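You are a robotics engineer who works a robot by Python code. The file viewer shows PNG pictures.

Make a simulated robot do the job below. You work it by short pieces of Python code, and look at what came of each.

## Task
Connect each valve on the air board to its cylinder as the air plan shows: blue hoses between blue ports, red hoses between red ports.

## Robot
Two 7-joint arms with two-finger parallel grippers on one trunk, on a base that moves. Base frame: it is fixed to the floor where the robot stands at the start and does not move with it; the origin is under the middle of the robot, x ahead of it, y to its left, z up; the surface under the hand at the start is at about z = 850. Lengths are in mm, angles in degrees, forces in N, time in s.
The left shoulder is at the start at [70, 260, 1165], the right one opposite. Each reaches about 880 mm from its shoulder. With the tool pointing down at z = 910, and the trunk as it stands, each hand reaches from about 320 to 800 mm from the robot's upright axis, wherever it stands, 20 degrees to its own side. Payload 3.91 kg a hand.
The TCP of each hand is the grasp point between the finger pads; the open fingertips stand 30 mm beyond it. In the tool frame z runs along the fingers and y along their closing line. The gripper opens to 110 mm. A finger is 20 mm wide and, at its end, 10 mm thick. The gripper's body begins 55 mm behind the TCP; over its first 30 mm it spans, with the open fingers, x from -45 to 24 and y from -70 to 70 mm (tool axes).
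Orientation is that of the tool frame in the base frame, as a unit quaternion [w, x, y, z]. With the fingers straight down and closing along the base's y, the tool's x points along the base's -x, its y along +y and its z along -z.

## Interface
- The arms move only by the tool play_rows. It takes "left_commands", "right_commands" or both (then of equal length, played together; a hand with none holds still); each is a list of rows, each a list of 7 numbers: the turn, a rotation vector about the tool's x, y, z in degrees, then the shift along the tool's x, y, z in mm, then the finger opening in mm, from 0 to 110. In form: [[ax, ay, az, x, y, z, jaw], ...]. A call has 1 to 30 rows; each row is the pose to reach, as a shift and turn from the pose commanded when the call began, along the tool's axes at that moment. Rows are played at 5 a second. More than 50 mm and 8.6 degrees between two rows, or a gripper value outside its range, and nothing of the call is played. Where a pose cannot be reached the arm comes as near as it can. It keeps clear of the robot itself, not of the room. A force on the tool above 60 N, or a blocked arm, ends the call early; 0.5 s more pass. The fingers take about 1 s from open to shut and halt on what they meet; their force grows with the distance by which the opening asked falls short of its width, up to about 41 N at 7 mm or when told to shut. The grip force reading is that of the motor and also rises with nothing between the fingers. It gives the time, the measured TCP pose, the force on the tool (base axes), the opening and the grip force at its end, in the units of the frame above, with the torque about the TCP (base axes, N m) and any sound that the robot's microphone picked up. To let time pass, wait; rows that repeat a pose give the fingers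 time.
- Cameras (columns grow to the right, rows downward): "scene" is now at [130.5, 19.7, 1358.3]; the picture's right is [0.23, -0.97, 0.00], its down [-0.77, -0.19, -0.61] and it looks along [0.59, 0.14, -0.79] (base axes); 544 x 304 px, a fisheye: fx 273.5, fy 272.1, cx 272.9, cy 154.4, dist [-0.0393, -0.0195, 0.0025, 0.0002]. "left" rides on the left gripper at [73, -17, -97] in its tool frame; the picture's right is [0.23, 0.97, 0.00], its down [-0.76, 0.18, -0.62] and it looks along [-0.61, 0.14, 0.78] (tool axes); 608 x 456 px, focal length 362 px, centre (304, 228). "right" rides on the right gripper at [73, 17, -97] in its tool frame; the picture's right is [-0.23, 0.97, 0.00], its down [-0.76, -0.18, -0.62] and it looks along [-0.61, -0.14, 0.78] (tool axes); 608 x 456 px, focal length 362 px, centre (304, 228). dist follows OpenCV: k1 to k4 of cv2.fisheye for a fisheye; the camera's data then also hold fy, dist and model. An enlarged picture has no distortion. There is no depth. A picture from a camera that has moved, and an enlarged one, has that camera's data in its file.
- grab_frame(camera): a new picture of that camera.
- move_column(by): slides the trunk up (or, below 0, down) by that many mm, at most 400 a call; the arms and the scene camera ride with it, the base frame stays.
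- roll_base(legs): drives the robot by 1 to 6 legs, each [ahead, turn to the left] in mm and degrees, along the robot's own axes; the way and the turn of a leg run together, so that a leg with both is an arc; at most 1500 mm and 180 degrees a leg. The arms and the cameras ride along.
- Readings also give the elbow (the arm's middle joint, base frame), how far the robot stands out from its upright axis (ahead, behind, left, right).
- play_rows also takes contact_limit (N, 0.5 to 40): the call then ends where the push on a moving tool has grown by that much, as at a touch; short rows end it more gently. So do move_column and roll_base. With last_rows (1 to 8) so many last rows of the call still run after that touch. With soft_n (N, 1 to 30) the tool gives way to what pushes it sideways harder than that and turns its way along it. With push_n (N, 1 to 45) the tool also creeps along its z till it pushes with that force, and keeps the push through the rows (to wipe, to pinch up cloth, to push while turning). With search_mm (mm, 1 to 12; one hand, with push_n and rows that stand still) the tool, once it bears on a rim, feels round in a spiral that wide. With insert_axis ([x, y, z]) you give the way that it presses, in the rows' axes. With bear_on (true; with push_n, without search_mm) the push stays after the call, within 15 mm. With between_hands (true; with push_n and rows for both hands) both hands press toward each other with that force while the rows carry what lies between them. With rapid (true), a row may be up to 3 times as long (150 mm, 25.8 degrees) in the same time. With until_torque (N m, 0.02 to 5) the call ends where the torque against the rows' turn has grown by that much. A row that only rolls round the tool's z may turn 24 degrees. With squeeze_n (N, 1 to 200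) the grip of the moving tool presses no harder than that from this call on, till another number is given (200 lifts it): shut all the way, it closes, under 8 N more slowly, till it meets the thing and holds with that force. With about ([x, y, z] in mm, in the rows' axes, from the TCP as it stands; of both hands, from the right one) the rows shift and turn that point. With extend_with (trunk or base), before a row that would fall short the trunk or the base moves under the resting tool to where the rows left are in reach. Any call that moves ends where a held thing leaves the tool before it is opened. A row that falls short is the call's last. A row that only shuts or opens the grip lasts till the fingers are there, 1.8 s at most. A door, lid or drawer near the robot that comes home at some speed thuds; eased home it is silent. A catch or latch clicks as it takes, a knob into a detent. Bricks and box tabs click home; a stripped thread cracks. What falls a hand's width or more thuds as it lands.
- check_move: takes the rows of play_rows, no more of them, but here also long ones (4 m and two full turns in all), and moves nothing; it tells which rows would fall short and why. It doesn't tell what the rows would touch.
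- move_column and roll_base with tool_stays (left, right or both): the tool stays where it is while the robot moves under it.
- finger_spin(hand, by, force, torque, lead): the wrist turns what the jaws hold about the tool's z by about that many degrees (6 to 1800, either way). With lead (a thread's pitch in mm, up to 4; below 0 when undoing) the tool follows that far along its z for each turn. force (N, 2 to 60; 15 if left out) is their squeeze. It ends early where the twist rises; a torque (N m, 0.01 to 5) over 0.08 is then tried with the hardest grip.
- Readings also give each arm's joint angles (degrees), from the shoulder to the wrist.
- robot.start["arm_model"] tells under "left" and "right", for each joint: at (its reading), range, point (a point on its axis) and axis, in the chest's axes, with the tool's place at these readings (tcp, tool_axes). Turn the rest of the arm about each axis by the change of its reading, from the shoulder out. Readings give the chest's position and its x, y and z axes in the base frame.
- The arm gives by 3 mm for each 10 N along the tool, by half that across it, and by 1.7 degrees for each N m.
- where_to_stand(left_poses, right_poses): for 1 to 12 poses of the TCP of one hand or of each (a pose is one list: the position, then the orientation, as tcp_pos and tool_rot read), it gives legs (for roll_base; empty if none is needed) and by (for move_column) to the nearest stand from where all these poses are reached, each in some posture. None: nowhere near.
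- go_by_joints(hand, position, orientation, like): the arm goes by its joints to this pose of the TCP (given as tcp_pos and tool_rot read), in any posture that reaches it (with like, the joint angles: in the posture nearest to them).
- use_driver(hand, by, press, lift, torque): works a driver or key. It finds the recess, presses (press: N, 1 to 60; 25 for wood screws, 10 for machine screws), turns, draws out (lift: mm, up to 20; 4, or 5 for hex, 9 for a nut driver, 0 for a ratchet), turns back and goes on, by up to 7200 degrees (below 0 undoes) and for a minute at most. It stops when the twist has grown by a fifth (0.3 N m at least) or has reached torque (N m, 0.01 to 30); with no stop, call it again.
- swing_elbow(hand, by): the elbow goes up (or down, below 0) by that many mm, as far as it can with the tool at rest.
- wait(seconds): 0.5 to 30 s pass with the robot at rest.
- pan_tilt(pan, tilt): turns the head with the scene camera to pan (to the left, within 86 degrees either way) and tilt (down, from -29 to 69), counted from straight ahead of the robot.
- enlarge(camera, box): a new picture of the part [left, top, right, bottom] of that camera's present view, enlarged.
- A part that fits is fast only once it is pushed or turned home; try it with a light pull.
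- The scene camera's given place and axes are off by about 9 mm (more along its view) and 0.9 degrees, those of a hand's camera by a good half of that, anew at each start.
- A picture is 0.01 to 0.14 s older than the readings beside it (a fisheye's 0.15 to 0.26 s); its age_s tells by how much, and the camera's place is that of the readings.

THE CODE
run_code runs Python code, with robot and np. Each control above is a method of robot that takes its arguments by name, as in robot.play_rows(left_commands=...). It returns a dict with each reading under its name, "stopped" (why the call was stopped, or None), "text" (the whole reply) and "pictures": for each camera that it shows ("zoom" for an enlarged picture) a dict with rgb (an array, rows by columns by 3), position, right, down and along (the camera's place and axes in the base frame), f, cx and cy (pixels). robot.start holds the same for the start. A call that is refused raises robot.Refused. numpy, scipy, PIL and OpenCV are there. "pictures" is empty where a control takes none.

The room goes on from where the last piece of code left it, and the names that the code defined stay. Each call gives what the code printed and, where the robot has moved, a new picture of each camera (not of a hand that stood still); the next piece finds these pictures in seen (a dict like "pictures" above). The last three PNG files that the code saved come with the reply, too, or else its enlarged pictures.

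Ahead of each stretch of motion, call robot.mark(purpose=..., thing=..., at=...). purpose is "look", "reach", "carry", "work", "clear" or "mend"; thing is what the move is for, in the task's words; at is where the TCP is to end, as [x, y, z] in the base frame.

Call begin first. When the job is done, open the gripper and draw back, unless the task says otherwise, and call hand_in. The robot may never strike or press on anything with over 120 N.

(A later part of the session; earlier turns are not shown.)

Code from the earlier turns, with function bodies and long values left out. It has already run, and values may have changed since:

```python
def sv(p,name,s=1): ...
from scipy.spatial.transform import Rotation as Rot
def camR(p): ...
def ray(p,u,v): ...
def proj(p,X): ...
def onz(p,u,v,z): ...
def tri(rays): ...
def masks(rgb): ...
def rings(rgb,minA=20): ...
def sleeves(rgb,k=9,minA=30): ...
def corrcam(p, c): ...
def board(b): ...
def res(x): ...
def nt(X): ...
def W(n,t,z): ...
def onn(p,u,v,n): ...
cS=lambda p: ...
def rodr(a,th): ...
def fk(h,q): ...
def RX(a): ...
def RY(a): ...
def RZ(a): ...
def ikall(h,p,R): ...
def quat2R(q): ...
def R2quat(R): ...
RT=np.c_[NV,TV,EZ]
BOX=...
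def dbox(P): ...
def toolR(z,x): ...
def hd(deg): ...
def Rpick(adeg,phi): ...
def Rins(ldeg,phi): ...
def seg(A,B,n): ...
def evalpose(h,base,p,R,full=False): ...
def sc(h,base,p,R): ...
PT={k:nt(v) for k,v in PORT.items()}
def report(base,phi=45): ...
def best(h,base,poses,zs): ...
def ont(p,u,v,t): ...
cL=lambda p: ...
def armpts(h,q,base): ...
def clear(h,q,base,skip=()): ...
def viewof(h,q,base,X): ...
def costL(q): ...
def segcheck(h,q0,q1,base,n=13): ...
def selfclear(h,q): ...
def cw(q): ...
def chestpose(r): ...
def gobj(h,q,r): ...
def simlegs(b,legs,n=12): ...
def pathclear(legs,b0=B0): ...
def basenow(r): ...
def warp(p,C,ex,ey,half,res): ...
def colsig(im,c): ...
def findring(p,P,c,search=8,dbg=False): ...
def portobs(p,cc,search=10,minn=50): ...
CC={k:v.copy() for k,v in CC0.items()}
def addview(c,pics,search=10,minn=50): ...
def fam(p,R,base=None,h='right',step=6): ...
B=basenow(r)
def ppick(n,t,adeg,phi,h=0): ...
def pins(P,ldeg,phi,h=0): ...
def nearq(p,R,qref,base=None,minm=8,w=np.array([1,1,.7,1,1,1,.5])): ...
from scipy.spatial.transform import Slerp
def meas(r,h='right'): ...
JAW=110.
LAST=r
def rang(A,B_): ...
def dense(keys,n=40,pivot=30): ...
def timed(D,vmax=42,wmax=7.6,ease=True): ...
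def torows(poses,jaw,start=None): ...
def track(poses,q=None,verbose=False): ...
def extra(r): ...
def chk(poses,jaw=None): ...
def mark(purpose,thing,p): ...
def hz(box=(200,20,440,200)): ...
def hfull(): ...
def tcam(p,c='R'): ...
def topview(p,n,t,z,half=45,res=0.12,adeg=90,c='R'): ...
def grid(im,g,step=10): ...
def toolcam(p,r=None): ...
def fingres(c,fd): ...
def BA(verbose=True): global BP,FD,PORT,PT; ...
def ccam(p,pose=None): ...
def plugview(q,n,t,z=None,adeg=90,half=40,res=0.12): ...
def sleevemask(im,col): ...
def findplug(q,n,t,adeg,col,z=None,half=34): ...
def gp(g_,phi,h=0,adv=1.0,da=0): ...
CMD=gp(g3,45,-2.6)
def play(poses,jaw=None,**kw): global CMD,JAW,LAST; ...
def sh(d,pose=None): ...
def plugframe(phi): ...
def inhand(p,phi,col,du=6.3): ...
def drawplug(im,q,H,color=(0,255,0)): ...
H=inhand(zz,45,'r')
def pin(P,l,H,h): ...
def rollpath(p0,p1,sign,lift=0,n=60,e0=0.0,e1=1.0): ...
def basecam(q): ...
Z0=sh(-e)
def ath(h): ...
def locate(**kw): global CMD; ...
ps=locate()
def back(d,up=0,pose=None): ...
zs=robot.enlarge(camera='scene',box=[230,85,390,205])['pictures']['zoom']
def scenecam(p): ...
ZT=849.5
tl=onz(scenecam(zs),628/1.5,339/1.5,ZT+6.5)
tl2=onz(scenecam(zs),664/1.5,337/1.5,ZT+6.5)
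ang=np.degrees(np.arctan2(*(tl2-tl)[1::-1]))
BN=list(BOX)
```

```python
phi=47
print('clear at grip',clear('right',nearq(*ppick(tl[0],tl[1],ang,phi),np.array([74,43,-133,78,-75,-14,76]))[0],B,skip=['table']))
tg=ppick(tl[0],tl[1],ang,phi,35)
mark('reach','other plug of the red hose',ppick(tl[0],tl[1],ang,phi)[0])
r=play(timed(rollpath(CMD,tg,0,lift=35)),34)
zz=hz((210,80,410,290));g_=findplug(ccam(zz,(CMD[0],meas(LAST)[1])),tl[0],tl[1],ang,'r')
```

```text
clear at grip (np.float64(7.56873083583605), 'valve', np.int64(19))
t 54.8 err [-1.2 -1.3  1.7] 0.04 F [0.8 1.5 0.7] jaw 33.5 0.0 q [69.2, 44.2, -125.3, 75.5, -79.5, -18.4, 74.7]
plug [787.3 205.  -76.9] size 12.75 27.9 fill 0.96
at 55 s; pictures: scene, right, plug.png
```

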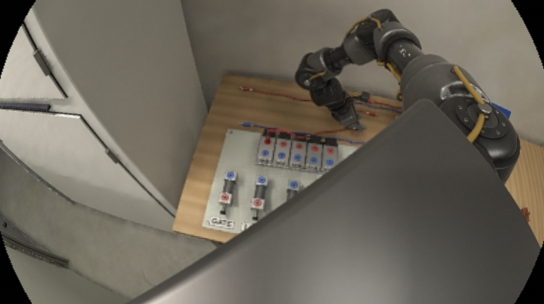

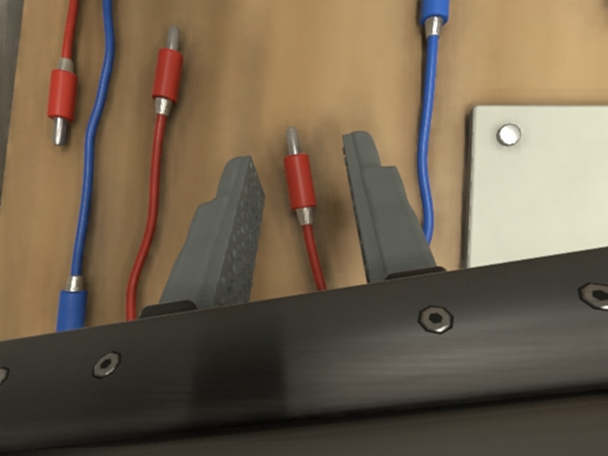

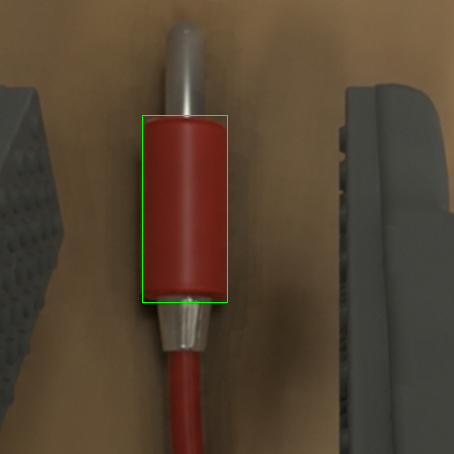

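```python
WV=hz((0,0,200,340)); WVpose=(CMD[0],meas(LAST)[1])
def grasp(g,phi,col,jaw=28,da=0,roll=0,lift=55,thing='hose',h0=6,adv=0.5):
    def P(h):
        p,R=gp(g,phi,h,adv=adv,da=da)
        if roll:
            f=p+30*R[:,2];R=rodr(hd(g[2]+da),np.radians(roll))@R;p=f-30*R[:,2]+[0,0,16*np.sin(np.radians(abs(roll)))]
        return p,R
    hn=CMD[0][2]-P(0)[0][2]
    r=play(timed(dense([CMD,P(min(hn,max(16,hn*0.5))),P(h0)]),vmax=20),jaw)
    r=play([P(h) for h in np.r_[h0-2,np.arange(h0-3.5,-7.1,-1.2)]],contact_limit=2.5)
    print('touch at h',round(CMD[0][2]-P(0)[0][2],1),'meas',round(meas(r)[0][2]-P(0)[0][2],1))
    if not r['stopped']: print('NO TOUCH');return None
    r=play([CMD],0)
    z0=hz((220,80,380,260))
    if not 9.5<r['right_gripper_width']<12.5: print('BAD GRIP');sv(z0,'a.png');return None
    mark('carry',thing,CMD[0]+[0,0,lift])
    r=play(timed(dense([CMD,sh([0,0,lift])]),vmax=28))
    z1=hz((220,80,380,260));H=inhand(z1,phi,col);print('sf',round(H['sf'],1),'yl',round(H['yl'],1))
    sv(np.hstack([drawplug(z0['rgb'].copy(),toolcam(z0),H),drawplug(z1['rgb'].copy(),toolcam(z1),H)]),'a.png',1.25)
    return H
H=grasp(g_,47,'r',thing='red hose to CLAMP')
```

```text
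t 55.9 err [-1.  -0.8  1.7] 0.04 F [-0.3  0.1 -0.5] jaw 27.7 0.1 q [65.3, 41.5, -125.4, 67.6, -75.4, -17.3, 70.7]
TOUCH stopped in row 7 ( short by [ 0.   0.  -5.4]
t 57.8 err [-1.3 -0.6  0. ] 0.04 F [ 0.2  0.4 -0.1] jaw 27.7 0.5 q [64.4, 40.9, -125.4, 65.9, -74.5, -17.1, 69.8]
   > stopped in row 7 (right hand): the force on the tool changed by as much as was asked; the commanded pose now lies on the row's line, as far along as the tool got
touch at h -0.5 meas -0.5
t 58.5 err [-1.4 -0.5  0.1] 0.04 F [ 0.4 -0.   0.9] jaw 10.9 41.2 q [64.4, 40.8, -125.4, 65.9, -74.5, -17.1, 69.8]
t 59.5 err [-0.  -0.5  2. ] 0.04 F [-0.6 -0.4 -0.5] jaw 10.9 41.0 q [72.3, 45.6, -126.3, 77.8, -80.8, -17.7, 74.7]
sf 12.0 yl -6.4
at 60 s; pictures: scene, right, a.png
```

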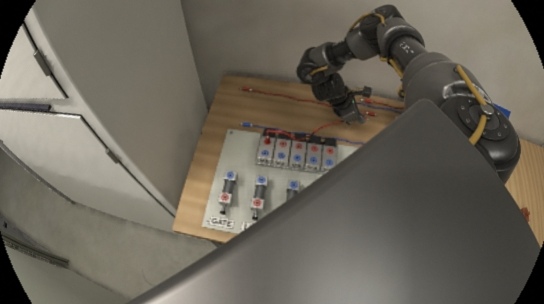

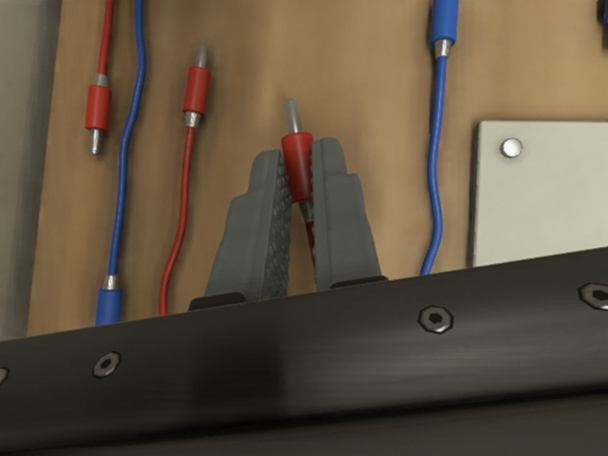

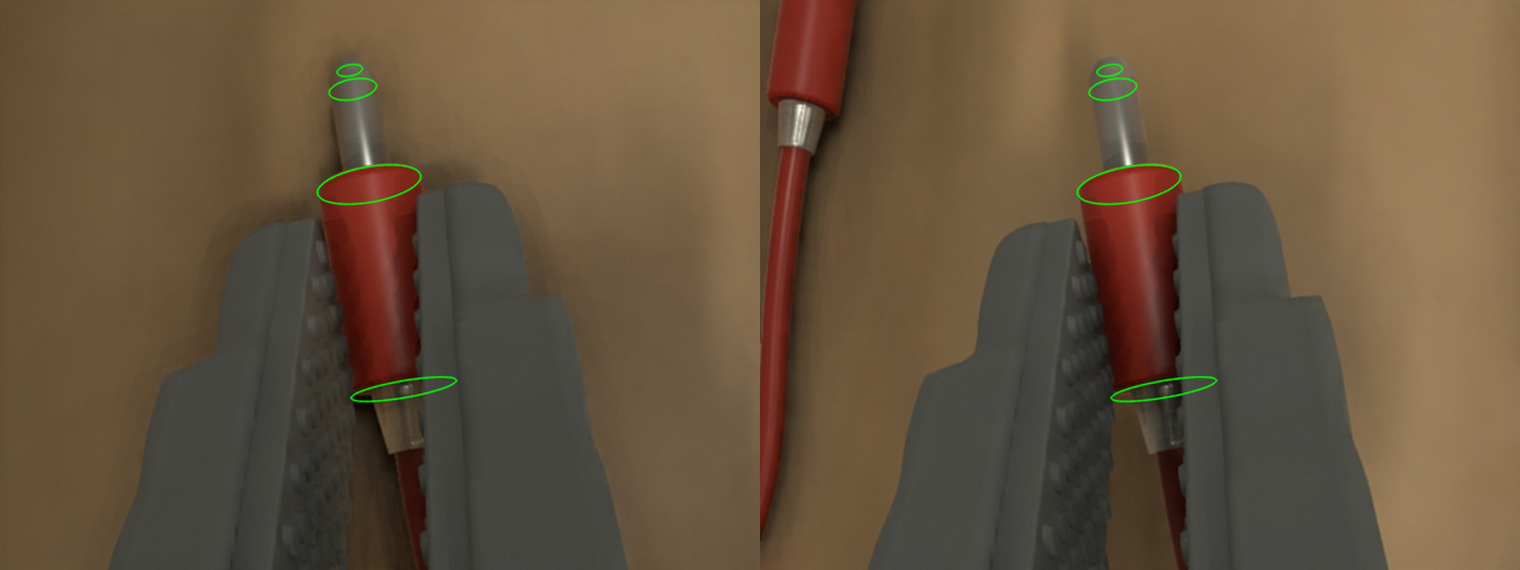

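```python
from scipy.interpolate import CubicSpline
def curve(p0,p1,vias,sign=0,e0=0.0,e1=0.8,n=90,Rmid=None):
    """fingertip along a spline through vias; orientation turns between e0 and e1 of the way"""
    F=np.array([p0[0]+30*p0[1][:,2]]+[np.array(v,float) for v in vias]+[p1[0]+30*p1[1][:,2]])
    u=np.r_[0,np.cumsum(np.linalg.norm(np.diff(F,axis=0),axis=1)**0.7)];u/=u[-1];cs=CubicSpline(u,F,bc_type='natural')
    if Rmid is None: O=[a[1] for a in rollpath(p0,p1,sign,n=n,e0=e0,e1=e1)]
    else:
        Rs=[p0[1]]+list(Rmid)+[p1[1]];w=np.r_[0,np.cumsum([rang(a,b) for a,b in zip(Rs[:-1],Rs[1:])])];sl=Slerp(w/w[-1],Rot.from_matrix(Rs))
        O=sl(np.clip((np.linspace(0,1,n)-e0)/(e1-e0),0,1)).as_matrix()
    return [(f-30*R[:,2],R) for f,R in zip(cs(np.linspace(0,1,n)),O)]
tg=pin(PT['cr2'],265,H,22)
P_=timed(curve(CMD,tg,[(680,300,1030),(520,470,1060),(475,500,1000)],e1=0.6));track(P_,verbose=True);print(chk(P_))
```

```text
0 [  79.1   46.6 -134.5   85.3  -75.3  -15.    79.3] 8 (np.float64(56.64365610232314), 'valve')
1 [  85.4   52.1 -135.2   97.   -73.3  -17.5   84. ] 10 (np.float64(81.47893289723453), 'valve')
2 [  90.3   57.7 -134.3  106.7  -72.1  -20.    87.1] 11 (np.float64(76.47499444594418), 'valve')
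3 [  91.4   64.3 -127.9  114.8  -73.5  -22.5   88.8] 10 (np.float64(82.87847631348792), 'valve')
4 [ 104.2   65.6 -141.1  122.5  -64.4  -22.5   91.6] 5 (np.float64(98.29550702300516), 'valve')
5 [ 85.6  -5.8 110.  128.7  72.2 -24.4 100. ] 11 (np.float64(116.76210922531982), 'valve')
6 [ 99.6   2.3 124.3 134.6  62.4 -25.   90.7] 9 (np.float64(134.4840462357904), 'valve')
7 [ 99.3   5.7 123.3 140.   73.8 -25.7  80. ] 3 (np.float64(145.3629441235796), 'valve')
8 [113.2  22.4 141.9 143.6  53.5 -30.   73.7] 0 (np.float64(155.58571892846362), 'valve')
row 9 no IK
row 10 no IK
row 11 no IK
row 12 no IK
row 13 no IK
14 [  7.4  58.9 -62.3 141.5   0.6 -50.6  44. ] 2 (np.float64(99.0059055507133), 'plan2')
15 [ -6.1  55.5 -55.1 138.    6.  -45.8  32. ] 6 (np.float64(78.87363526931824), 'cyl')
16 [  4.9  61.6 -82.6 136.   29.3 -38.   24. ] 7 (np.float64(58.349129118353176), 'cyl')
17 [-39.7  40.2 -12.  134.3 -18.9 -32.3  24. ] 9 (np.float64(46.046962488175154), 'cyl')
row 18 no IK
rows 19 worst margin (np.float64(0.3700754023879824), 8) jump 251 clear (np.float64(46.046962488175154), 'cyl', 17) end q [-39.7  40.2 -12.  134.3 -18.9 -32.3  24. ]
right hand would fall short: row 10, 11, 12, 13, 14, 15, 16 (row 10: joint 3, 4 at its end (1 is at the shoulder); short by 32.0 mm and 7.0 degrees; another posture of the arm reaches the last pose; with extend_with the robot looks for a place from which the rows are in reach)
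at 60 s; pictures: scene
```

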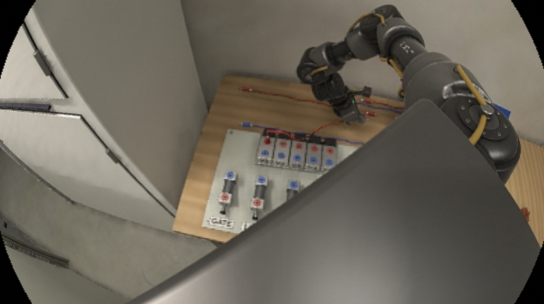

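```python
fam(*tg)
for v,e1 in (([(690,320,990),(570,500,1015),(485,500,980)],0.6),([(690,330,985),(560,480,1000),(480,470,975)],0.5),([(670,330,990),(530,440,990)],0.7)):
    P_=timed(curve(CMD,tg,v,e1=e1));track(P_);print(chk(P_+[sh([0,0,-20],tg),sh([0,0,-40],tg)]))
```

```text
none
row 8 no IK
row 9 no IK
row 10 no IK
row 11 no IK
row 12 no IK
row 18 no IK
rows 19 worst margin (np.float64(8.009654537173049), 15) jump 89 clear (np.float64(45.19190638798864), 'cyl', 17) end q [-40.5  37.3  -8.4 134.2 -23.2 -32.1  24. ]
every row is in reach
row 14 no IK
row 19 no IK
rows 20 worst margin (np.float64(6.635830391784623), 16) jump 46 clear (np.float64(46.959789894363325), 'cyl', 18) end q [-38.4  44.7 -17.5 134.4 -12.4 -32.2  24. ]
every row is in reach
row 8 no IK
row 16 no IK
rows 17 worst margin (np.float64(6.158745554270297), 9) jump 235 clear (np.float64(47.660028707962056), 'cyl', 15) end q [-37.2  11.4  22.5 134.6 -65.8 -30.   26.8]
every row is in reach
at 60 s; pictures: scene
```

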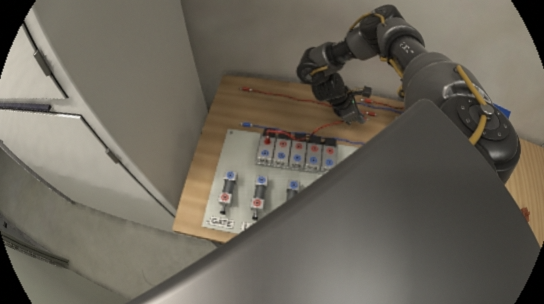

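```python
P_=timed(curve(CMD,tg,[(690,320,990),(570,500,1015),(485,500,980)],e1=0.6))
mark('carry','red hose to CLAMP',pin(PT['cr2'],265,H,-14)[0])
r=play(P_)
def aim(k,H):
    ps=locate()
    zz=hz((190,0,410,260));im=drawplug(zz['rgb'].copy(),toolcam(zz),H);sv(im,'a.png',1.3)
    if ps is None: return None
    e=ps[0]+ps[1]@H['tip']-PT[k];print('tip - port',e,'axis',np.round(ps[1]@H['a'],3).tolist());return e
e=aim('cr2',H)
```

```text
t 63.8 err [0.3 0.3 1.4] 0.28 F [-0.8  0.3  0.7] jaw 10.9 40.7 q [17.1, 63.3, -110.1, 133.8, 47.4, -29.7, 19.6]
rings [('vb0', 72, np.float64(10.55), [-0.6, -2.5]), ('vr0', 47, np.float64(10.47), [-0.8, -2.4]), ('cr1', 72, np.float64(10.38), [0.5, -2.9]), ('cb1', 72, np.float64(10.45), [-0.0, -2.6]), ('vb1', 72, np.float64(10.53), [-0.7, -2.1]), ('vr1', 72, np.float64(10.56), [-0.9, -2.0]), ('cr2', 72, np.float64(10.34), [0.4, -1.8]), ('cb2', 72, np.float64(10.4), [-0.2, -1.7])] 
  off [-0.53, 0.39, 0.9, 0.01, 0.11, 0.09] sd [0.06, 0.12, 0.1] cost 1.0
tip - port [-0.5  0.3 22.9] axis [0.002, -0.002, -1.0]
at 64 s; pictures: scene, right, a.png
```

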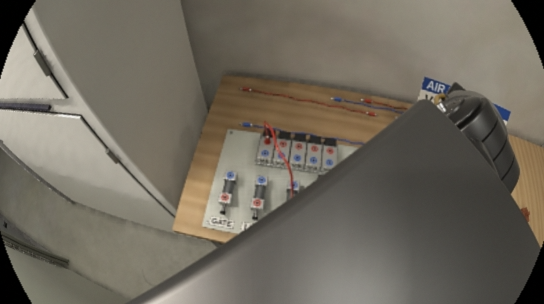

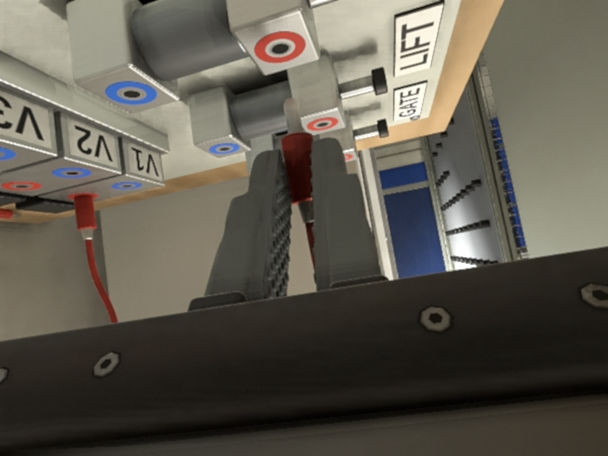

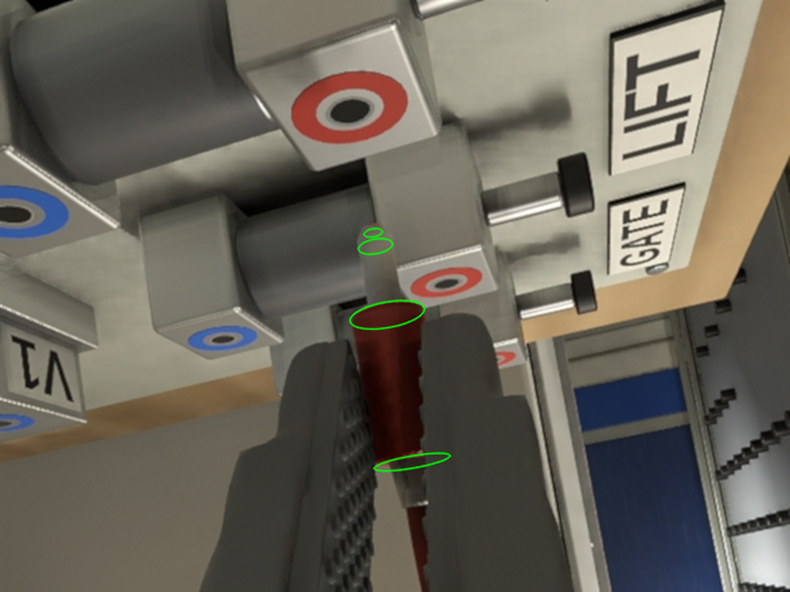

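```python
def insert(k,H,e,thing):
    global Z0
    Z0=sh(-e);mark('work',thing,ath(-14)[0])
    hs=[h for h in (14,7) if h<e[2]-3]
    r=play([ath(h) for h in hs+[3.5]])
    r=play([ath(h) for h in (1.5,-0.5,-2.5,-4.5,-6.5)],contact_limit=7)
    F=RT.T@np.array(r['right_wrist_force'])
    if r['stopped'] or F[2]>7.5: print('RESISTS at',CMD[0][2]-Z0[0][2]);return False
    r=play([ath(h) for h in (-9,-11.5,-14,-16,-18,-19.5,-21)],contact_limit=20)
    snap='snap' in r['text']; hm=meas(r)[0][2]-Z0[0][2]
    if not snap: print('NO SNAP, h',round(hm,1));return False
    r=play([ath(-15.5),ath(-12.2),ath(-12),ath(-12)]);F=RT.T@np.array(r['right_wrist_force'])
    ps=locate(verbose=False,search=12)
    if ps: print('pull',round(F[2],1),'tip - port',ps[0]+ps[1]@H['tip']-PT[k])
    zz=hz((200,60,400,260));sv(drawplug(zz['rgb'].copy(),toolcam(zz),H),'a.png',1.2)
    return F[2]<-2.5
ok=insert('cr2',H,e,'red hose into CLAMP');print(ok)
```

```text
t 64.8 err [0.4 0.5 1. ] 0.26 F [ 0.3 -0.1 -0.1] jaw 10.9 40.9 q [18.5, 61.7, -112.4, 129.9, 47.8, -28.1, 22.0]
t 66.1 err [ 1.6 -0.9  3.5] 0.27 F [0.7 0.1 3.6] jaw 10.9 41.0 q [18.3, 60.9, -112.1, 128.0, 47.5, -27.3, 23.1]
t 67.7 err [-0.2 -0.5  8.3] 1.05 F [ 2.7 -2.9 18.9] jaw 10.9 40.9 q [17.4, 60.0, -111.9, 125.6, 48.0, -25.4, 23.8]
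   > heard: snap
t 68.6 err [ 0.4  0.7 -1.7] 0.16 F [-0.9 -0.1 -7.1] jaw 10.9 41.0 q [18.0, 60.3, -111.8, 126.4, 46.8, -26.9, 24.1]
pull -7.1 tip - port [ -0.3  -1.6 -13.4]
True
at 69 s; pictures: scene, right, a.png
```

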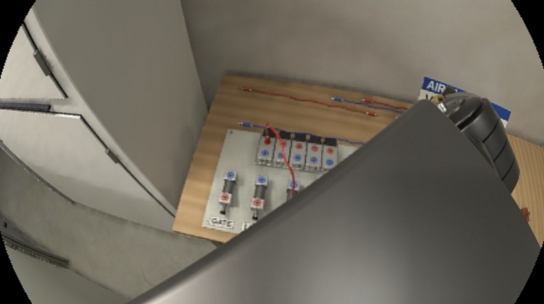

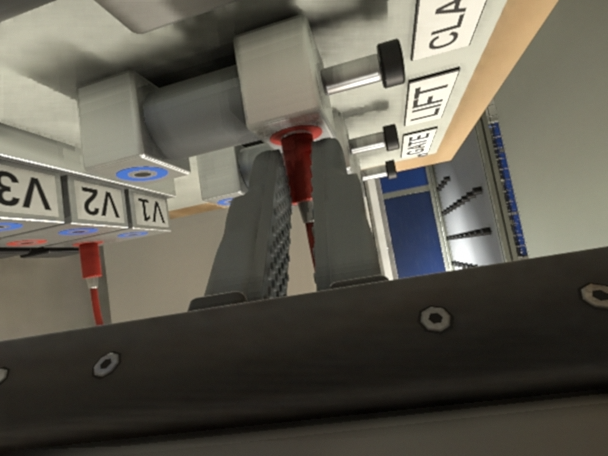

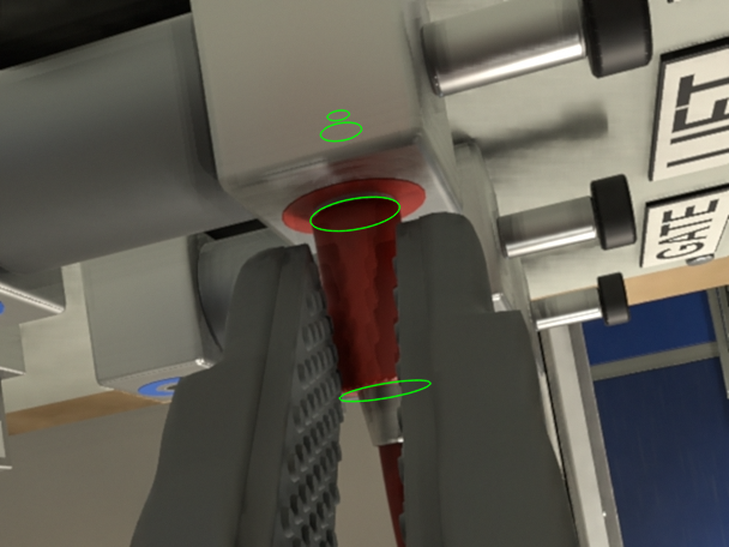

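```python
def release(thing,d=70,up=15,jaw=25):
    mark('clear',thing,back(d,up,ath(-14))[0])
    r=play([ath(-14.2),ath(-14.2)],[jaw-1,jaw-1])
    return play(timed(dense([CMD,back(30),back(d,up)]),vmax=28),jaw)
r=release('red hose in CLAMP')
zs=robot.enlarge(camera='scene',box=[220,85,370,205])['pictures']['zoom'];sv(zs,'a.png',1.5)
print({k:np.round(v,1).tolist() for k,v in PT.items() if k[2] in '04'})
```

```text
t 69.6 err [-0.7  0.   3.2] 0.25 F [ 0.2  0.8 -0.5] jaw 23.8 0.1 q [18.0, 60.3, -111.7, 126.4, 46.8, -27.0, 24.1]
t 71.0 err [ 1.  -0.6  1.8] 0.25 F [-0.8 -0.2  0.5] jaw 24.8 0.0 q [12.1, 70.8, -113.0, 138.6, 51.3, -22.4, 14.7]
{'cr0': [457.0, 593.0, 893.1], 'cb0': [527.0, 592.8, 893.1], 'vb0': [610.7, 504.5, 901.1], 'vr0': [650.7, 504.4, 901.1], 'cr4': [455.7, 225.0, 893.1], 'cb4': [525.7, 224.8, 893.1], 'vb4': [610.0, 312.5, 901.1], 'vr4': [650.1, 312.3, 901.1]}
at 71 s; pictures: scene, right, a.png
```

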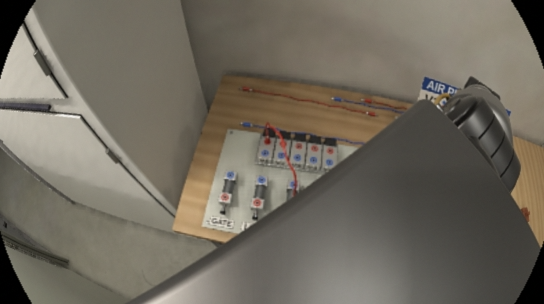

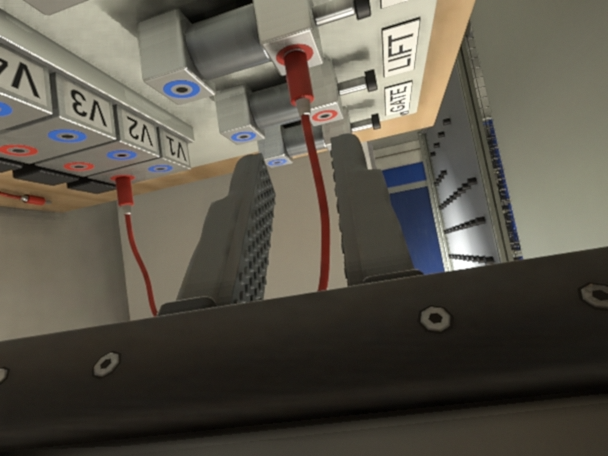

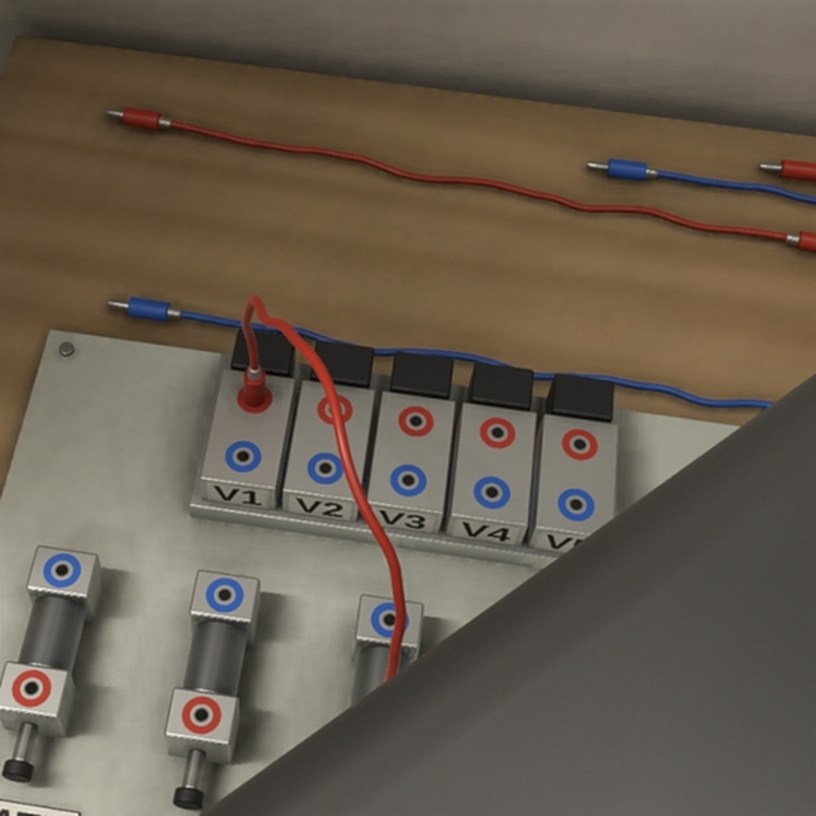

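```python
ARCH={}
def arch(k1,k2):
    A,B_=PT[k1]+[0,0,35],PT[k2]+[0,0,35];a=np.linalg.norm((A-B_)[:2])/2;b=np.sqrt(2*(433/np.pi)**2-a*a);th=np.linspace(0,np.pi,45)
    P=(A+B_)/2+np.outer(np.cos(th),(A-B_)/2)+np.outer(np.sin(th),[0,0,b]);ARCH[k1+k2]=P
arch('vr0','cr2')
# gripper as boxes in the tool frame: fingers, rail+housing, cable box, camera, bracket, wrist
def gboxes(jaw):
    return [('fing',[-10,jaw/2,-55],[10,jaw/2+15,30]),('fing',[-10,-jaw/2-15,-55],[10,-jaw/2,30]),('body',[-24,-70,-115],[24,70,-55]),('cbox',[-47,-20,-110],[0,20,-65]),('cam',[62,0,-128],[100,38,-88]),('brkt',[30,8,-140],[75,28,-115]),('wrist',[-45,-45,-230],[45,45,-115])]
def gdist(pose,jaw,P):
    X=(P-pose[0])@pose[1];out=(1e3,'')
    for nm,lo,hi in gboxes(jaw):
        q=np.maximum(np.array(lo)-X,X-np.array(hi));d=(np.linalg.norm(np.maximum(q,0),axis=1)+np.minimum(q.max(1),0)).min();out=min(out,(round(float(d)),nm))
    return out
def plugpts(): return np.array([PT[k]+[0,0,h] for a in ARCH for k in (a[:3],a[3:]) for h in (5,15,25,33)]+[PT[k]+[0,0,h] for k in HALF for h in (5,15,25,33,50,65)])
HALF=[]
def soft(poses,jaw=13,skip=()):
    w={a:min(gdist(p,jaw,P)+(i,) for i,p in enumerate(poses)) for a,P in ARCH.items()}
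    pp=np.array([x for x in plugpts() if all(np.linalg.norm((x-PT[k])[:2])>1 for k in skip)])
    print('arches',{a:v for a,v in w.items() if v[0]<25},'plugs',min(gdist(p,jaw,pp)+(i,) for i,p in enumerate(poses)))
def hard(poses,jaw=13,skip=('table',)):
    out=(1e3,)
    for i,(p,R) in enumerate(poses):
        for nm,lo,hi in gboxes(jaw):
            C=np.array([[x,y,z] for x in np.linspace(lo[0],hi[0],3) for y in np.linspace(lo[1],hi[1],5) for z in np.linspace(lo[2],hi[2],3)]);D=dbox(p+C@R.T)
            for k in skip: D[:,BN.index(k)]=1e3
            out=min(out,(round(float(D.min())),nm,BN[D.min(0).argmin()],i))
    print('hard',out)
BOX['valve']=([578,290,ZT],[699,528,903]);BOX['cyl']=([432,207,ZT],[545,611,894]);BOX['board']=([367,167,ZT],[707,649,ZT+6]);BOX['wall']=([965,-2000,0],[1200,2000,2500])
BL=np.array([b[0] for b in BOX.values()],float);BH=np.array([b[1] for b in BOX.values()],float);BN=list(BOX)
def gp(g_,phi,h=0,adv=0.5,da=0):
    c=np.array([g_[0],g_[1],0])+(adv-7)*hd(g_[2])+7*hd(g_[2]+da);return ppick(c[0],c[1],g_[2]+da,phi,h)
cs_=scenecam(zs);o=portobs(zs,CC['S']);off=np.mean([f['d'] for f in o.values()],0);print(off)
Fl=onz(cs_,148/1.5,309/1.5,ZT+6.5);print(Fl,onz(cs_,240/1.5,331/1.5,903),onz(cs_,50/1.5,330/1.5,ZT+6))
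gF=(Fl[0]-off[0],Fl[1]-off[1],89.)
tg=gp(gF,48,35,da=15);hard([gp(gF,48,0,da=d) for d in (15,)],28);hard([gp(gF,48,0,da=0)],28);hard([gp(gF,50,0,da=0)],28)
P_=timed(curve(CMD,tg,[(590,370,1000),(720,430,1000),(750,530,955)],sign=-1,e0=0.0,e1=0.9));track(P_);soft(P_,34);hard(P_,34);print(chk(P_+[gp(gF,48,0,da=15)]))
```

```text
[ 0.9 -0.3]
[735.8 588.3 856. ] [696.4 520.3 903. ] [709.6 647.6 855.5]
hard (0, 'body', 'valve', 0)
hard (0, 'body', 'valve', 0)
hard (0, 'fing', 'board', 0)
row 5 no IK
row 6 no IK
rows 28 worst margin (np.float64(6.333086928740045), 0) jump 57 clear (np.float64(21.302349597056264), 'valve', 27) end q [  39.2   44.4  -57.5   69.8  -43.7    5.  -144.6]
arches {} plugs (33, 'body', 27)
hard (25, 'fing', 'valve', 27)
right hand would fall short: row 25, 26, 27, 28 (row 25: joint 5, 7 at its end (1 is at the shoulder); short by 1.0 mm and 34.0 degrees; another posture of the arm reaches the last pose; with extend_with the robot looks for a place from which the rows are in reach)
at 71 s; pictures: scene
```

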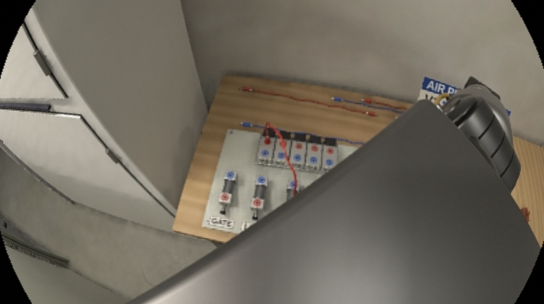

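```python
def gboxes(jaw):
    return [('fing',[-10,jaw/2,10],[10,jaw/2+10,30]),('fing',[-10,-jaw/2-10,10],[10,-jaw/2,30]),('fing',[-10,jaw/2,-55],[10,jaw/2+16,10]),('fing',[-10,-jaw/2-16,-55],[10,-jaw/2,10]),('body',[-24,-70,-115],[24,70,-55]),('cbox',[-47,-20,-110],[0,20,-60]),('cam',[65,2,-126],[99,37,-92]),('brkt',[30,8,-140],[75,28,-115]),('wrist',[-45,-45,-230],[45,45,-115])]
for da in (0,8):
  for e0,e1 in ((0,0.6),(0,0.9),(0.3,1.0)):
    tg=gp(gF,51,35,da=da)
    P_=timed(curve(CMD,tg,[(590,370,1000),(720,430,1000),(750,530,955)],sign=-1,e0=e0,e1=e1));print(da,e0,e1,len(P_),chk(P_+[gp(gF,51,0,da=da)])[:150])
hard([gp(gF,51,0,da=8)],25)
```

```text
0 0 0.6 30 right hand would fall short: row 25, 26, 27, 28, 29, 30 (row 25: joint 5, 7 at its end (1 is at the shoulder); short by 3.0 mm and 52.0 degrees; anoth
0 0 0.9 27 right hand would fall short: row 25, 26 (row 25: joint 5, 7 at its end (1 is at the shoulder); short by 2.0 mm and 26.0 degrees; another posture of th
0 0.3 1.0 30 every row is in reach
8 0 0.6 31 right hand would fall short: row 25, 26, 27, 28, 29, 30 (row 25: joint 5, 7 at its end (1 is at the shoulder); short by 2.0 mm and 56.0 degrees; anoth
8 0 0.9 28 right hand would fall short: row 25, 26, 27, 28 (row 25: joint 5, 7 at its end (1 is at the shoulder); short by 1.0 mm and 39.0 degrees; another postu
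8 0.3 1.0 30 right hand would fall short: row 28, 29, 30 (row 28: joint 5, 7 at its end (1 is at the shoulder); short by 2.0 mm and 19.0 degrees; another posture o
hard (4, 'body', 'valve', 0)
at 71 s; pictures: scene
```

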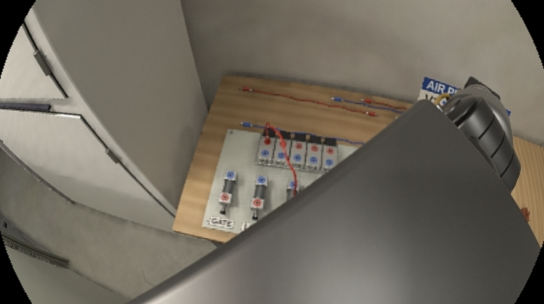

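```python
def jposes(q0,q1,n=12):
    Rb=RZ(np.array(float(B[2])));o=np.array([B[0],B[1],B[3]]);out=[]
    for s in np.linspace(0,1,n):
        p,R,_,_=fk('right',q0+(q1-q0)*s);out.append((Rb@p+o,Rb@R))
    return out
tg=gp(gF,51,35,da=6);fam(*tg,step=12)
qn=np.array(LAST['right_joint angles'])
q2_,_=nearq(*tg,np.array([58,45,-100,75,-15,5,-115]));print(q2_)
J=jposes(qn,q2_);soft(J,25);hard(J,25);print(np.array([p+30*R[:,2] for p,R in J]))
```

```text
[ 26.2   4.3  42.4  64.  -83.1 -65.1 172. ] 0 97 [ 514.9  346.4 1086.8]
   [  21.9   18.8   11.3   67.5  -74.7  -40.  -169.8] 2 115 [ 552.3  273.4 1094.6]
   [ 33.4  -8.2  69.3  68.1 -73.1 -87.5 142.6] 10 72 [ 484.2  421.1 1103.9]
   [ 34.7 -14.2  71.8  75.3 -47.6 -91.9 116. ] 8 85 [ 458.9  451.1 1112. ]
   [ 34.2 -17.5  64.5  79.9  -8.5 -92.7  84. ] 5 110 [ 440.9  465.8 1116.2]
   [ 35.7 -16.1  55.3  77.2  37.  -92.3  48. ] 6 115 [ 454.   469.4 1123.2]
   [ 39.9 -13.6  54.9  71.   64.5 -90.   22.4] 9 115 [ 481.9  474.1 1138.7]
   [ 45.5 -12.1  62.4  65.9  78.6 -84.    4. ] 5 115 [ 507.3  483.3 1160.8]
   [ 51.4 -11.5  74.3  64.   83.1 -75.   -8.3] 0 115 [ 527.1  494.1 1185.4]
   [ 58.7 -10.2  90.9  64.2  82.7 -62.5 -19.1] 1 115 [ 549.9  503.8 1217. ]
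   [ 65.6  -7.6 107.5  65.7  79.1 -50.  -28.1] 4 115 [ 574.3  506.  1249. ]
   [ 72.2  -3.2 124.6  68.   73.3 -37.5 -37.1] 10 115 [ 602.4  498.3 1281.3]
   [ 78.6   4.2 143.9  71.1  64.1 -24.1 -48. ] 3 115 [ 637.3  474.8 1314.9]
[  59.7   48.5 -102.3   79.6  -15.6    2.5 -114.7]
arches {'vr0cr2': (-17, 'body', 10)} plugs (-3, 'fing', 9)
hard (-27, 'body', 'valve', 7)
[[449.1 356.9 968.9]
 [453.5 380.8 951.8]
 [462.  403.7 934.1]
 [475.2 426.  916.4]
 [493.5 447.9 899.6]
 [517.1 469.6 884.8]
 [545.5 491.1 873.1]
 [578.4 512.4 865.5]
 [614.8 533.1 862.9]
 [653.7 553.1 866. ]
 [694.  571.9 875.2]
 [734.2 589.2 890.8]]
at 71 s; pictures: none, as the robot has not moved
```

```python
def chkl(poses):
    if len(poses)>30:
        idx=np.unique(np.round(np.linspace(0,len(poses)-1,30)).astype(int));poses=[poses[i] for i in idx]
    return robot.check_move(right_commands=torows(poses,JAW))['text'][:170]
for da in (0,6):
  for v,e0 in (([(590,360,1000),(720,410,1010),(760,520,975)],0.3),([(590,360,1000),(720,410,1010),(760,520,975)],0.45),([(590,360,1000),(740,400,1010),(790,540,990)],0.4)):
    tg=gp(gF,51,35,da=da)
    P_=timed(curve(CMD,tg,v,sign=-1,e0=e0,e1=1.0));print(da,e0,len(P_),chkl(P_+[gp(gF,51,0,da=da)]));soft(P_,25);hard(P_,25)
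```

```text
0 0.3 30 every row is in reach
arches {'vr0cr2': (14, 'body', 29)} plugs (20, 'body', 29)
hard (29, 'fing', 'board', 29)
0 0.45 32 every row is in reach
arches {'vr0cr2': (14, 'body', 30)} plugs (20, 'body', 31)
hard (29, 'fing', 'board', 31)
0 0.4 31 every row is in reach
arches {'vr0cr2': (14, 'body', 30)} plugs (20, 'body', 30)
hard (29, 'fing', 'board', 30)
6 0.3 30 right hand would fall short: row 28 (row 28: joint 5, 7 at its end (1 is at the shoulder); short by 3.0 mm and 6.0 degrees; another posture of the arm reaches the last po
arches {'vr0cr2': (21, 'body', 28)} plugs (22, 'body', 29)
hard (30, 'fing', 'board', 29)
6 0.45 32 right hand would fall short: row 28 (row 28: joint 5, 7 at its end (1 is at the shoulder); short by 1.0 mm and 6.0 degrees; another posture of the arm reaches the last po
arches {'vr0cr2': (21, 'body', 30)} plugs (22, 'body', 31)
hard (30, 'fing', 'board', 31)
6 0.4 32 right hand would fall short: row 28 (row 28: joint 5, 7 at its end (1 is at the shoulder); short by 1.0 mm and 6.0 degrees; another posture of the arm reaches the last po
arches {'vr0cr2': (21, 'body', 31)} plugs (22, 'body', 31)
hard (30, 'fing', 'board', 31)
at 71 s; pictures: scene
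```

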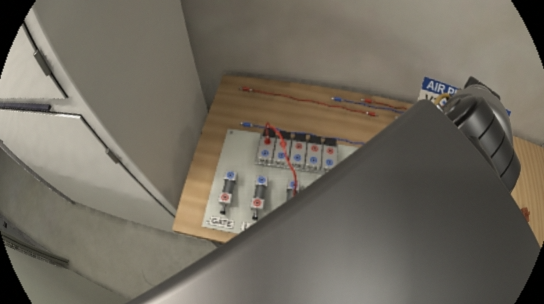

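```python
tg=gp(gF,51,35,da=0)
P_=timed(curve(CMD,tg,[(590,360,1000),(720,410,1010),(760,520,975)],sign=-1,e0=0.33,e1=1.0));print(len(P_),chkl(P_))
mark('reach','blue hose for V1',gp(gF,51,0)[0])
r=play(P_,np.linspace(25,32,len(P_)))
def lookplug(g,col):
    q=ccam(hfull(),(CMD[0],meas(LAST)[1]));u,v=proj(q,[g[0],g[1],ZT+6.5])[0];u=np.clip(u,100,508);v=np.clip(v,100,356)
    zz=hz((u-100,v-100,u+100,v+100));return findplug(ccam(zz,(CMD[0],meas(LAST)[1])),g[0],g[1],g[2],col)
g_=lookplug(gF,'b')
```

```text
30 every row is in reach
t 77.5 err [ 0.3 -0.7  1.1] 0.15 F [ 1.1 -0.4 -0.3] jaw 31.0 0.0 q [60.8, 49.1, -106.2, 83.5, -11.2, -3.8, -108.4]
plug [736.1 587.7  88.6] size 12.69 26.68 fill 0.98
at 77 s; pictures: scene, right, plug.png
```

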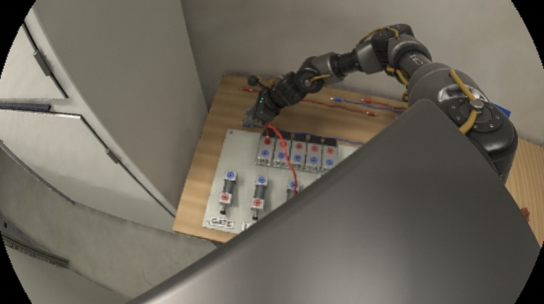

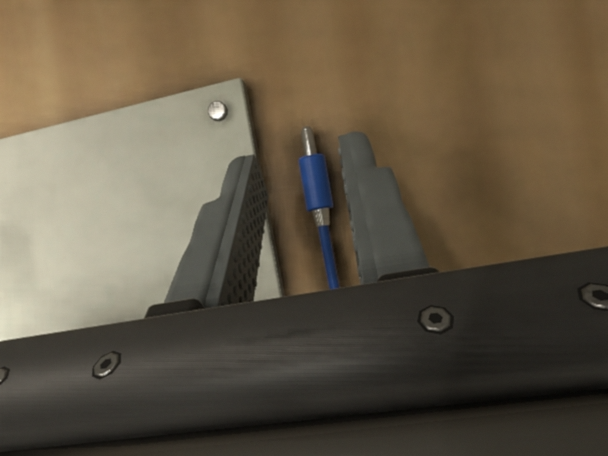

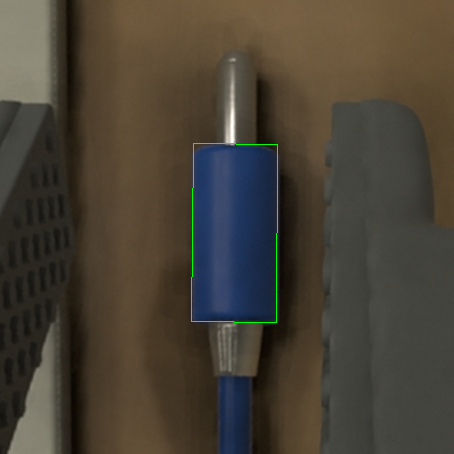

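```python
_inhand=inhand
def inhand(p,phi,col,du=5.5): return _inhand(p,phi,col,du)
def grasp(g,phi,col,jaw=28,da=0,roll=0,lift=55,thing='hose',h0=6,adv=0.5,liftv=(0,0)):
    def P(h):
        p,R=gp(g,phi,h,adv=adv,da=da)
        if roll:
            f=p+30*R[:,2];R=rodr(hd(g[2]+da),np.radians(roll))@R;p=f-30*R[:,2]+[0,0,16*np.sin(np.radians(abs(roll)))]
        return p,R
    hn=CMD[0][2]-P(0)[0][2]
    r=play(timed(dense([CMD,P(min(hn,max(h0+9,hn*0.5))),P(h0)]),vmax=20),jaw)
    r=play([P(h) for h in np.r_[np.arange(h0-2,3,-2),np.arange(2.5,-7.1,-1.2)]],contact_limit=2.5)
    ht=CMD[0][2]-P(0)[0][2];print('touch at h',round(ht,1),'meas',round(meas(r)[0][2]-P(0)[0][2],1))
    if not r['stopped'] or ht>2.5: print('NO PROPER TOUCH');sv(hz((220,80,380,260)),'a.png');return None
    r=play([CMD],0)
    z0=hz((220,80,380,260))
    if not 9.5<r['right_gripper_width']<12.5: print('BAD GRIP');sv(z0,'a.png');return None
    d=[liftv[0],liftv[1],lift];mark('carry',thing,CMD[0]+d)
    r=play(timed(dense([CMD,sh([0,0,12]),sh(d)]),vmax=28))
    z1=hz((220,80,380,260));H=inhand(z1,phi,col);print('sf',round(H['sf'],1),'yl',round(H['yl'],1))
    sv(np.hstack([drawplug(z0['rgb'].copy(),toolcam(z0),H),drawplug(z1['rgb'].copy(),toolcam(z1),H)]),'a.png',1.25)
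    return H
H=grasp(g_,51,'b',jaw=25,da=12,h0=12,thing='blue hose to V1',liftv=(20,0),lift=65)
```

```text
t 78.5 err [-1.3 -1.1  2.8] 0.35 F [0.  0.5 0.5] jaw 24.8 0.0 q [60.6, 45.5, -108.8, 73.5, -11.5, 9.7, -117.2]
TOUCH stopped in row 10  short by [ 0.   0.  -7.3]
t 81.0 err [-0.1 -1.  -0. ] 0.35 F [-0.7  0.4  0.9] jaw 24.8 0.0 q [59.2, 44.2, -108.7, 70.8, -10.4, 10.6, -117.5]
   > stopped in row 10 (right hand): the force on the tool changed by as much as was asked; the commanded pose now lies on the row's line, as far along as the tool got
touch at h 1.4 meas 1.4
t 81.5 err [-0.  -1.   0.3] 0.35 F [-0.3 -0.3  0.9] jaw 10.7 41.4 q [59.2, 44.2, -108.7, 70.8, -10.4, 10.6, -117.5]
t 82.7 err [-1.6 -0.5 -0.2] 0.35 F [ 0.3 -0.6 -0.9] jaw 10.7 41.1 q [66.7, 49.3, -107.9, 78.4, -17.1, 9.9, -115.8]
sf 12.6 yl -6.7
at 83 s; pictures: scene, right, a.png
```

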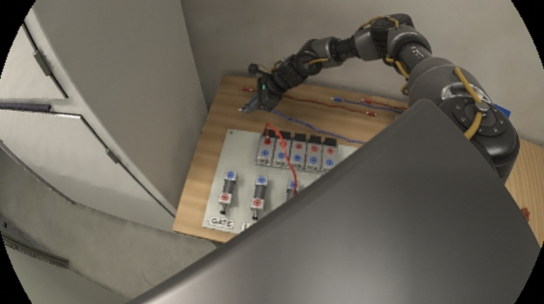

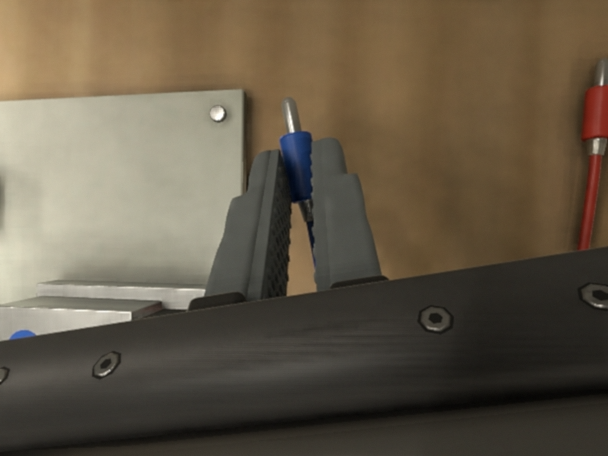

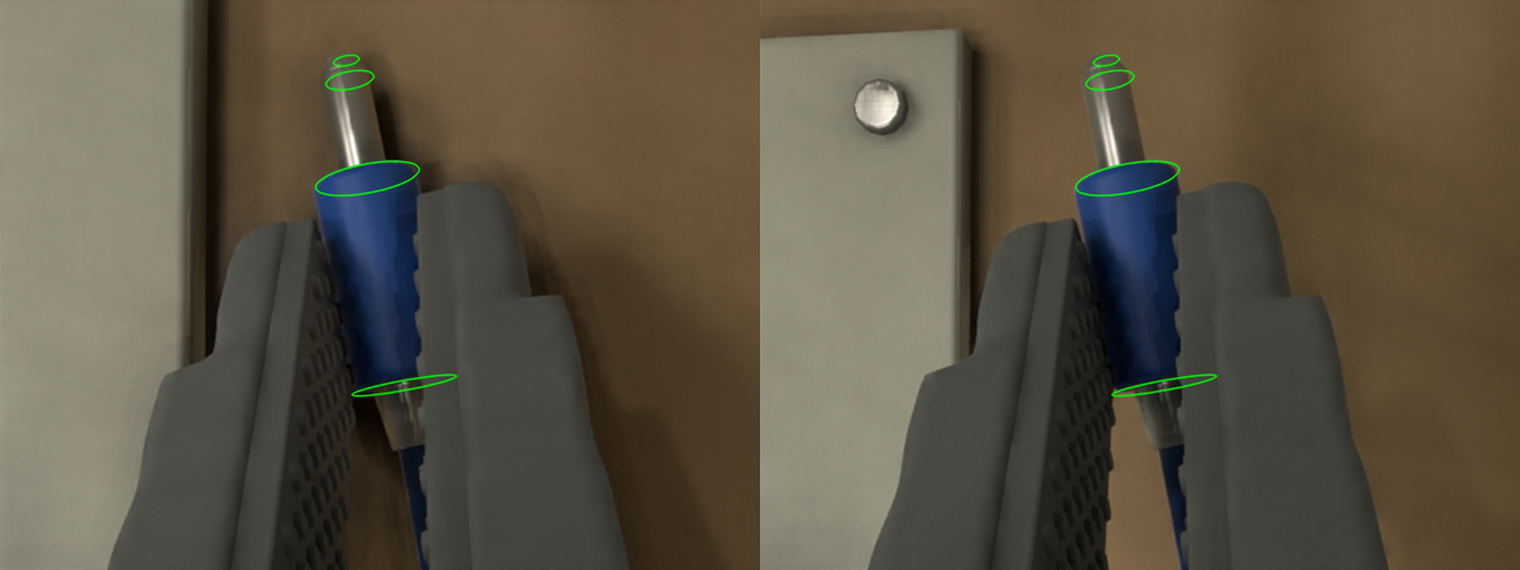

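```python
for l in (250,260,270,280):
    soft([pin(PT['vb0'],l,H,h) for h in (22,-14)],13);hard([pin(PT['vb0'],l,H,-14)])
tg=pin(PT['vb0'],268,H,20)
P_=timed(curve(CMD,tg,[(750,490,975),(680,420,985),(615,440,965)],sign=1,e0=0.0,e1=0.75));print(len(P_),chkl(P_+[sh([0,0,-36],tg)]));soft(P_);hard(P_)
print(np.array([p+R@H['tip'] for p,R in P_])[::2])
```

```text
arches {'vr0cr2': (13, 'body', 0)} plugs (23, 'fing', 1)
hard (4, 'fing', 'valve', 0)
arches {'vr0cr2': (21, 'fing', 0)} plugs (23, 'fing', 1)
hard (4, 'fing', 'valve', 0)
arches {'vr0cr2': (18, 'fing', 0)} plugs (20, 'fing', 1)
hard (4, 'fing', 'valve', 0)
arches {'vr0cr2': (15, 'fing', 0)} plugs (17, 'fing', 1)
hard (4, 'fing', 'valve', 0)
29 right hand would fall short: row 25, 26, 27, 28, 29, 30 (row 25: joint 3, 7 at its end (1 is at the shoulder); short by 4.0 mm and 131.0 degrees; another posture of the a
arches {'vr0cr2': (18, 'fing', 28)} plugs (26, 'fing', 28)
hard (38, 'fing', 'valve', 28)
[[751.8 610.2 924.8]
 [759.5 591.4 936.5]
 [766.  571.4 946.8]
 [770.2 550.3 955.6]
 [770.9 528.2 962.5]
 [767.4 505.4 967.2]
 [758.8 482.4 969.7]
 [745.6 460.8 969.9]
 [728.2 442.2 968.1]
 [707.4 428.4 964.4]
 [683.8 420.9 959. ]
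 [659.1 420.2 952.3]
 [635.6 425.9 945.4]
 [607.9 460.9 930.8]
 [610.7 504.5 921.1]]
at 83 s; pictures: scene
```

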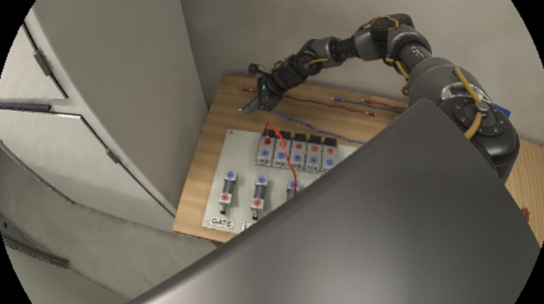

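```python
def torows(poses,jaw,start=None):
    p0,R0=start or CMD;jaw=np.broadcast_to(jaw,len(poses));prev=np.zeros(3);out=[]
    for (p,R),j in zip(poses,jaw):
        rv=np.degrees(Rot.from_matrix(R0.T@R).as_rotvec());a=np.linalg.norm(rv)
        if a>90:
            alt=rv*(1-360/a)
            if np.linalg.norm(alt-prev)<np.linalg.norm(rv-prev): rv=alt
        prev=rv;out.append(list(map(float,np.r_[rv,R0.T@(p-p0),j])))
    return out
print(chkl(P_+[sh([0,0,-36],tg)]),np.array(torows(P_,0))[[20,23,24,28],:3])
```

```text
every row is in reach [[  9.1  13.4 150.5]
 [ 14.7  14.5 172.1]
 [ 16.9  14.7 179.2]
 [ 19.7  14.7 187.3]]
at 83 s; pictures: scene
```

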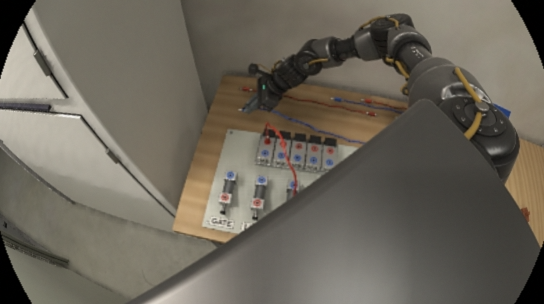

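```python
mark('carry','blue hose to V1',pin(PT['vb0'],268,H,-14)[0])
r=play(P_)
e=aim('vb0',H)
def top(box=(220,85,370,205),name='b.png'):
    global zs
    zs=robot.enlarge(camera='scene',box=list(box))['pictures']['zoom'];sv(zs,name,1.5)
top()
```

```text
t 89.0 err [-0.2  0.5 -1.4] 0.32 F [-0.  -0.4  0.7] jaw 10.7 41.2 q [37.2, 66.1, -93.5, 115.5, 7.7, -17.0, 54.1]
rings [('vr1', 46, np.float64(10.76), [2.8, 1.0])] 
  off [-2.47, -0.59, -0.36, 0.0, 0.0, -0.0] sd [1.2, 1.71, 1.38] cost 0.2
tip - port [-2.6 -0.7 19.6] axis [-0.001, -0.003, -1.0]
at 89 s; pictures: scene, right, a.png, b.png
```

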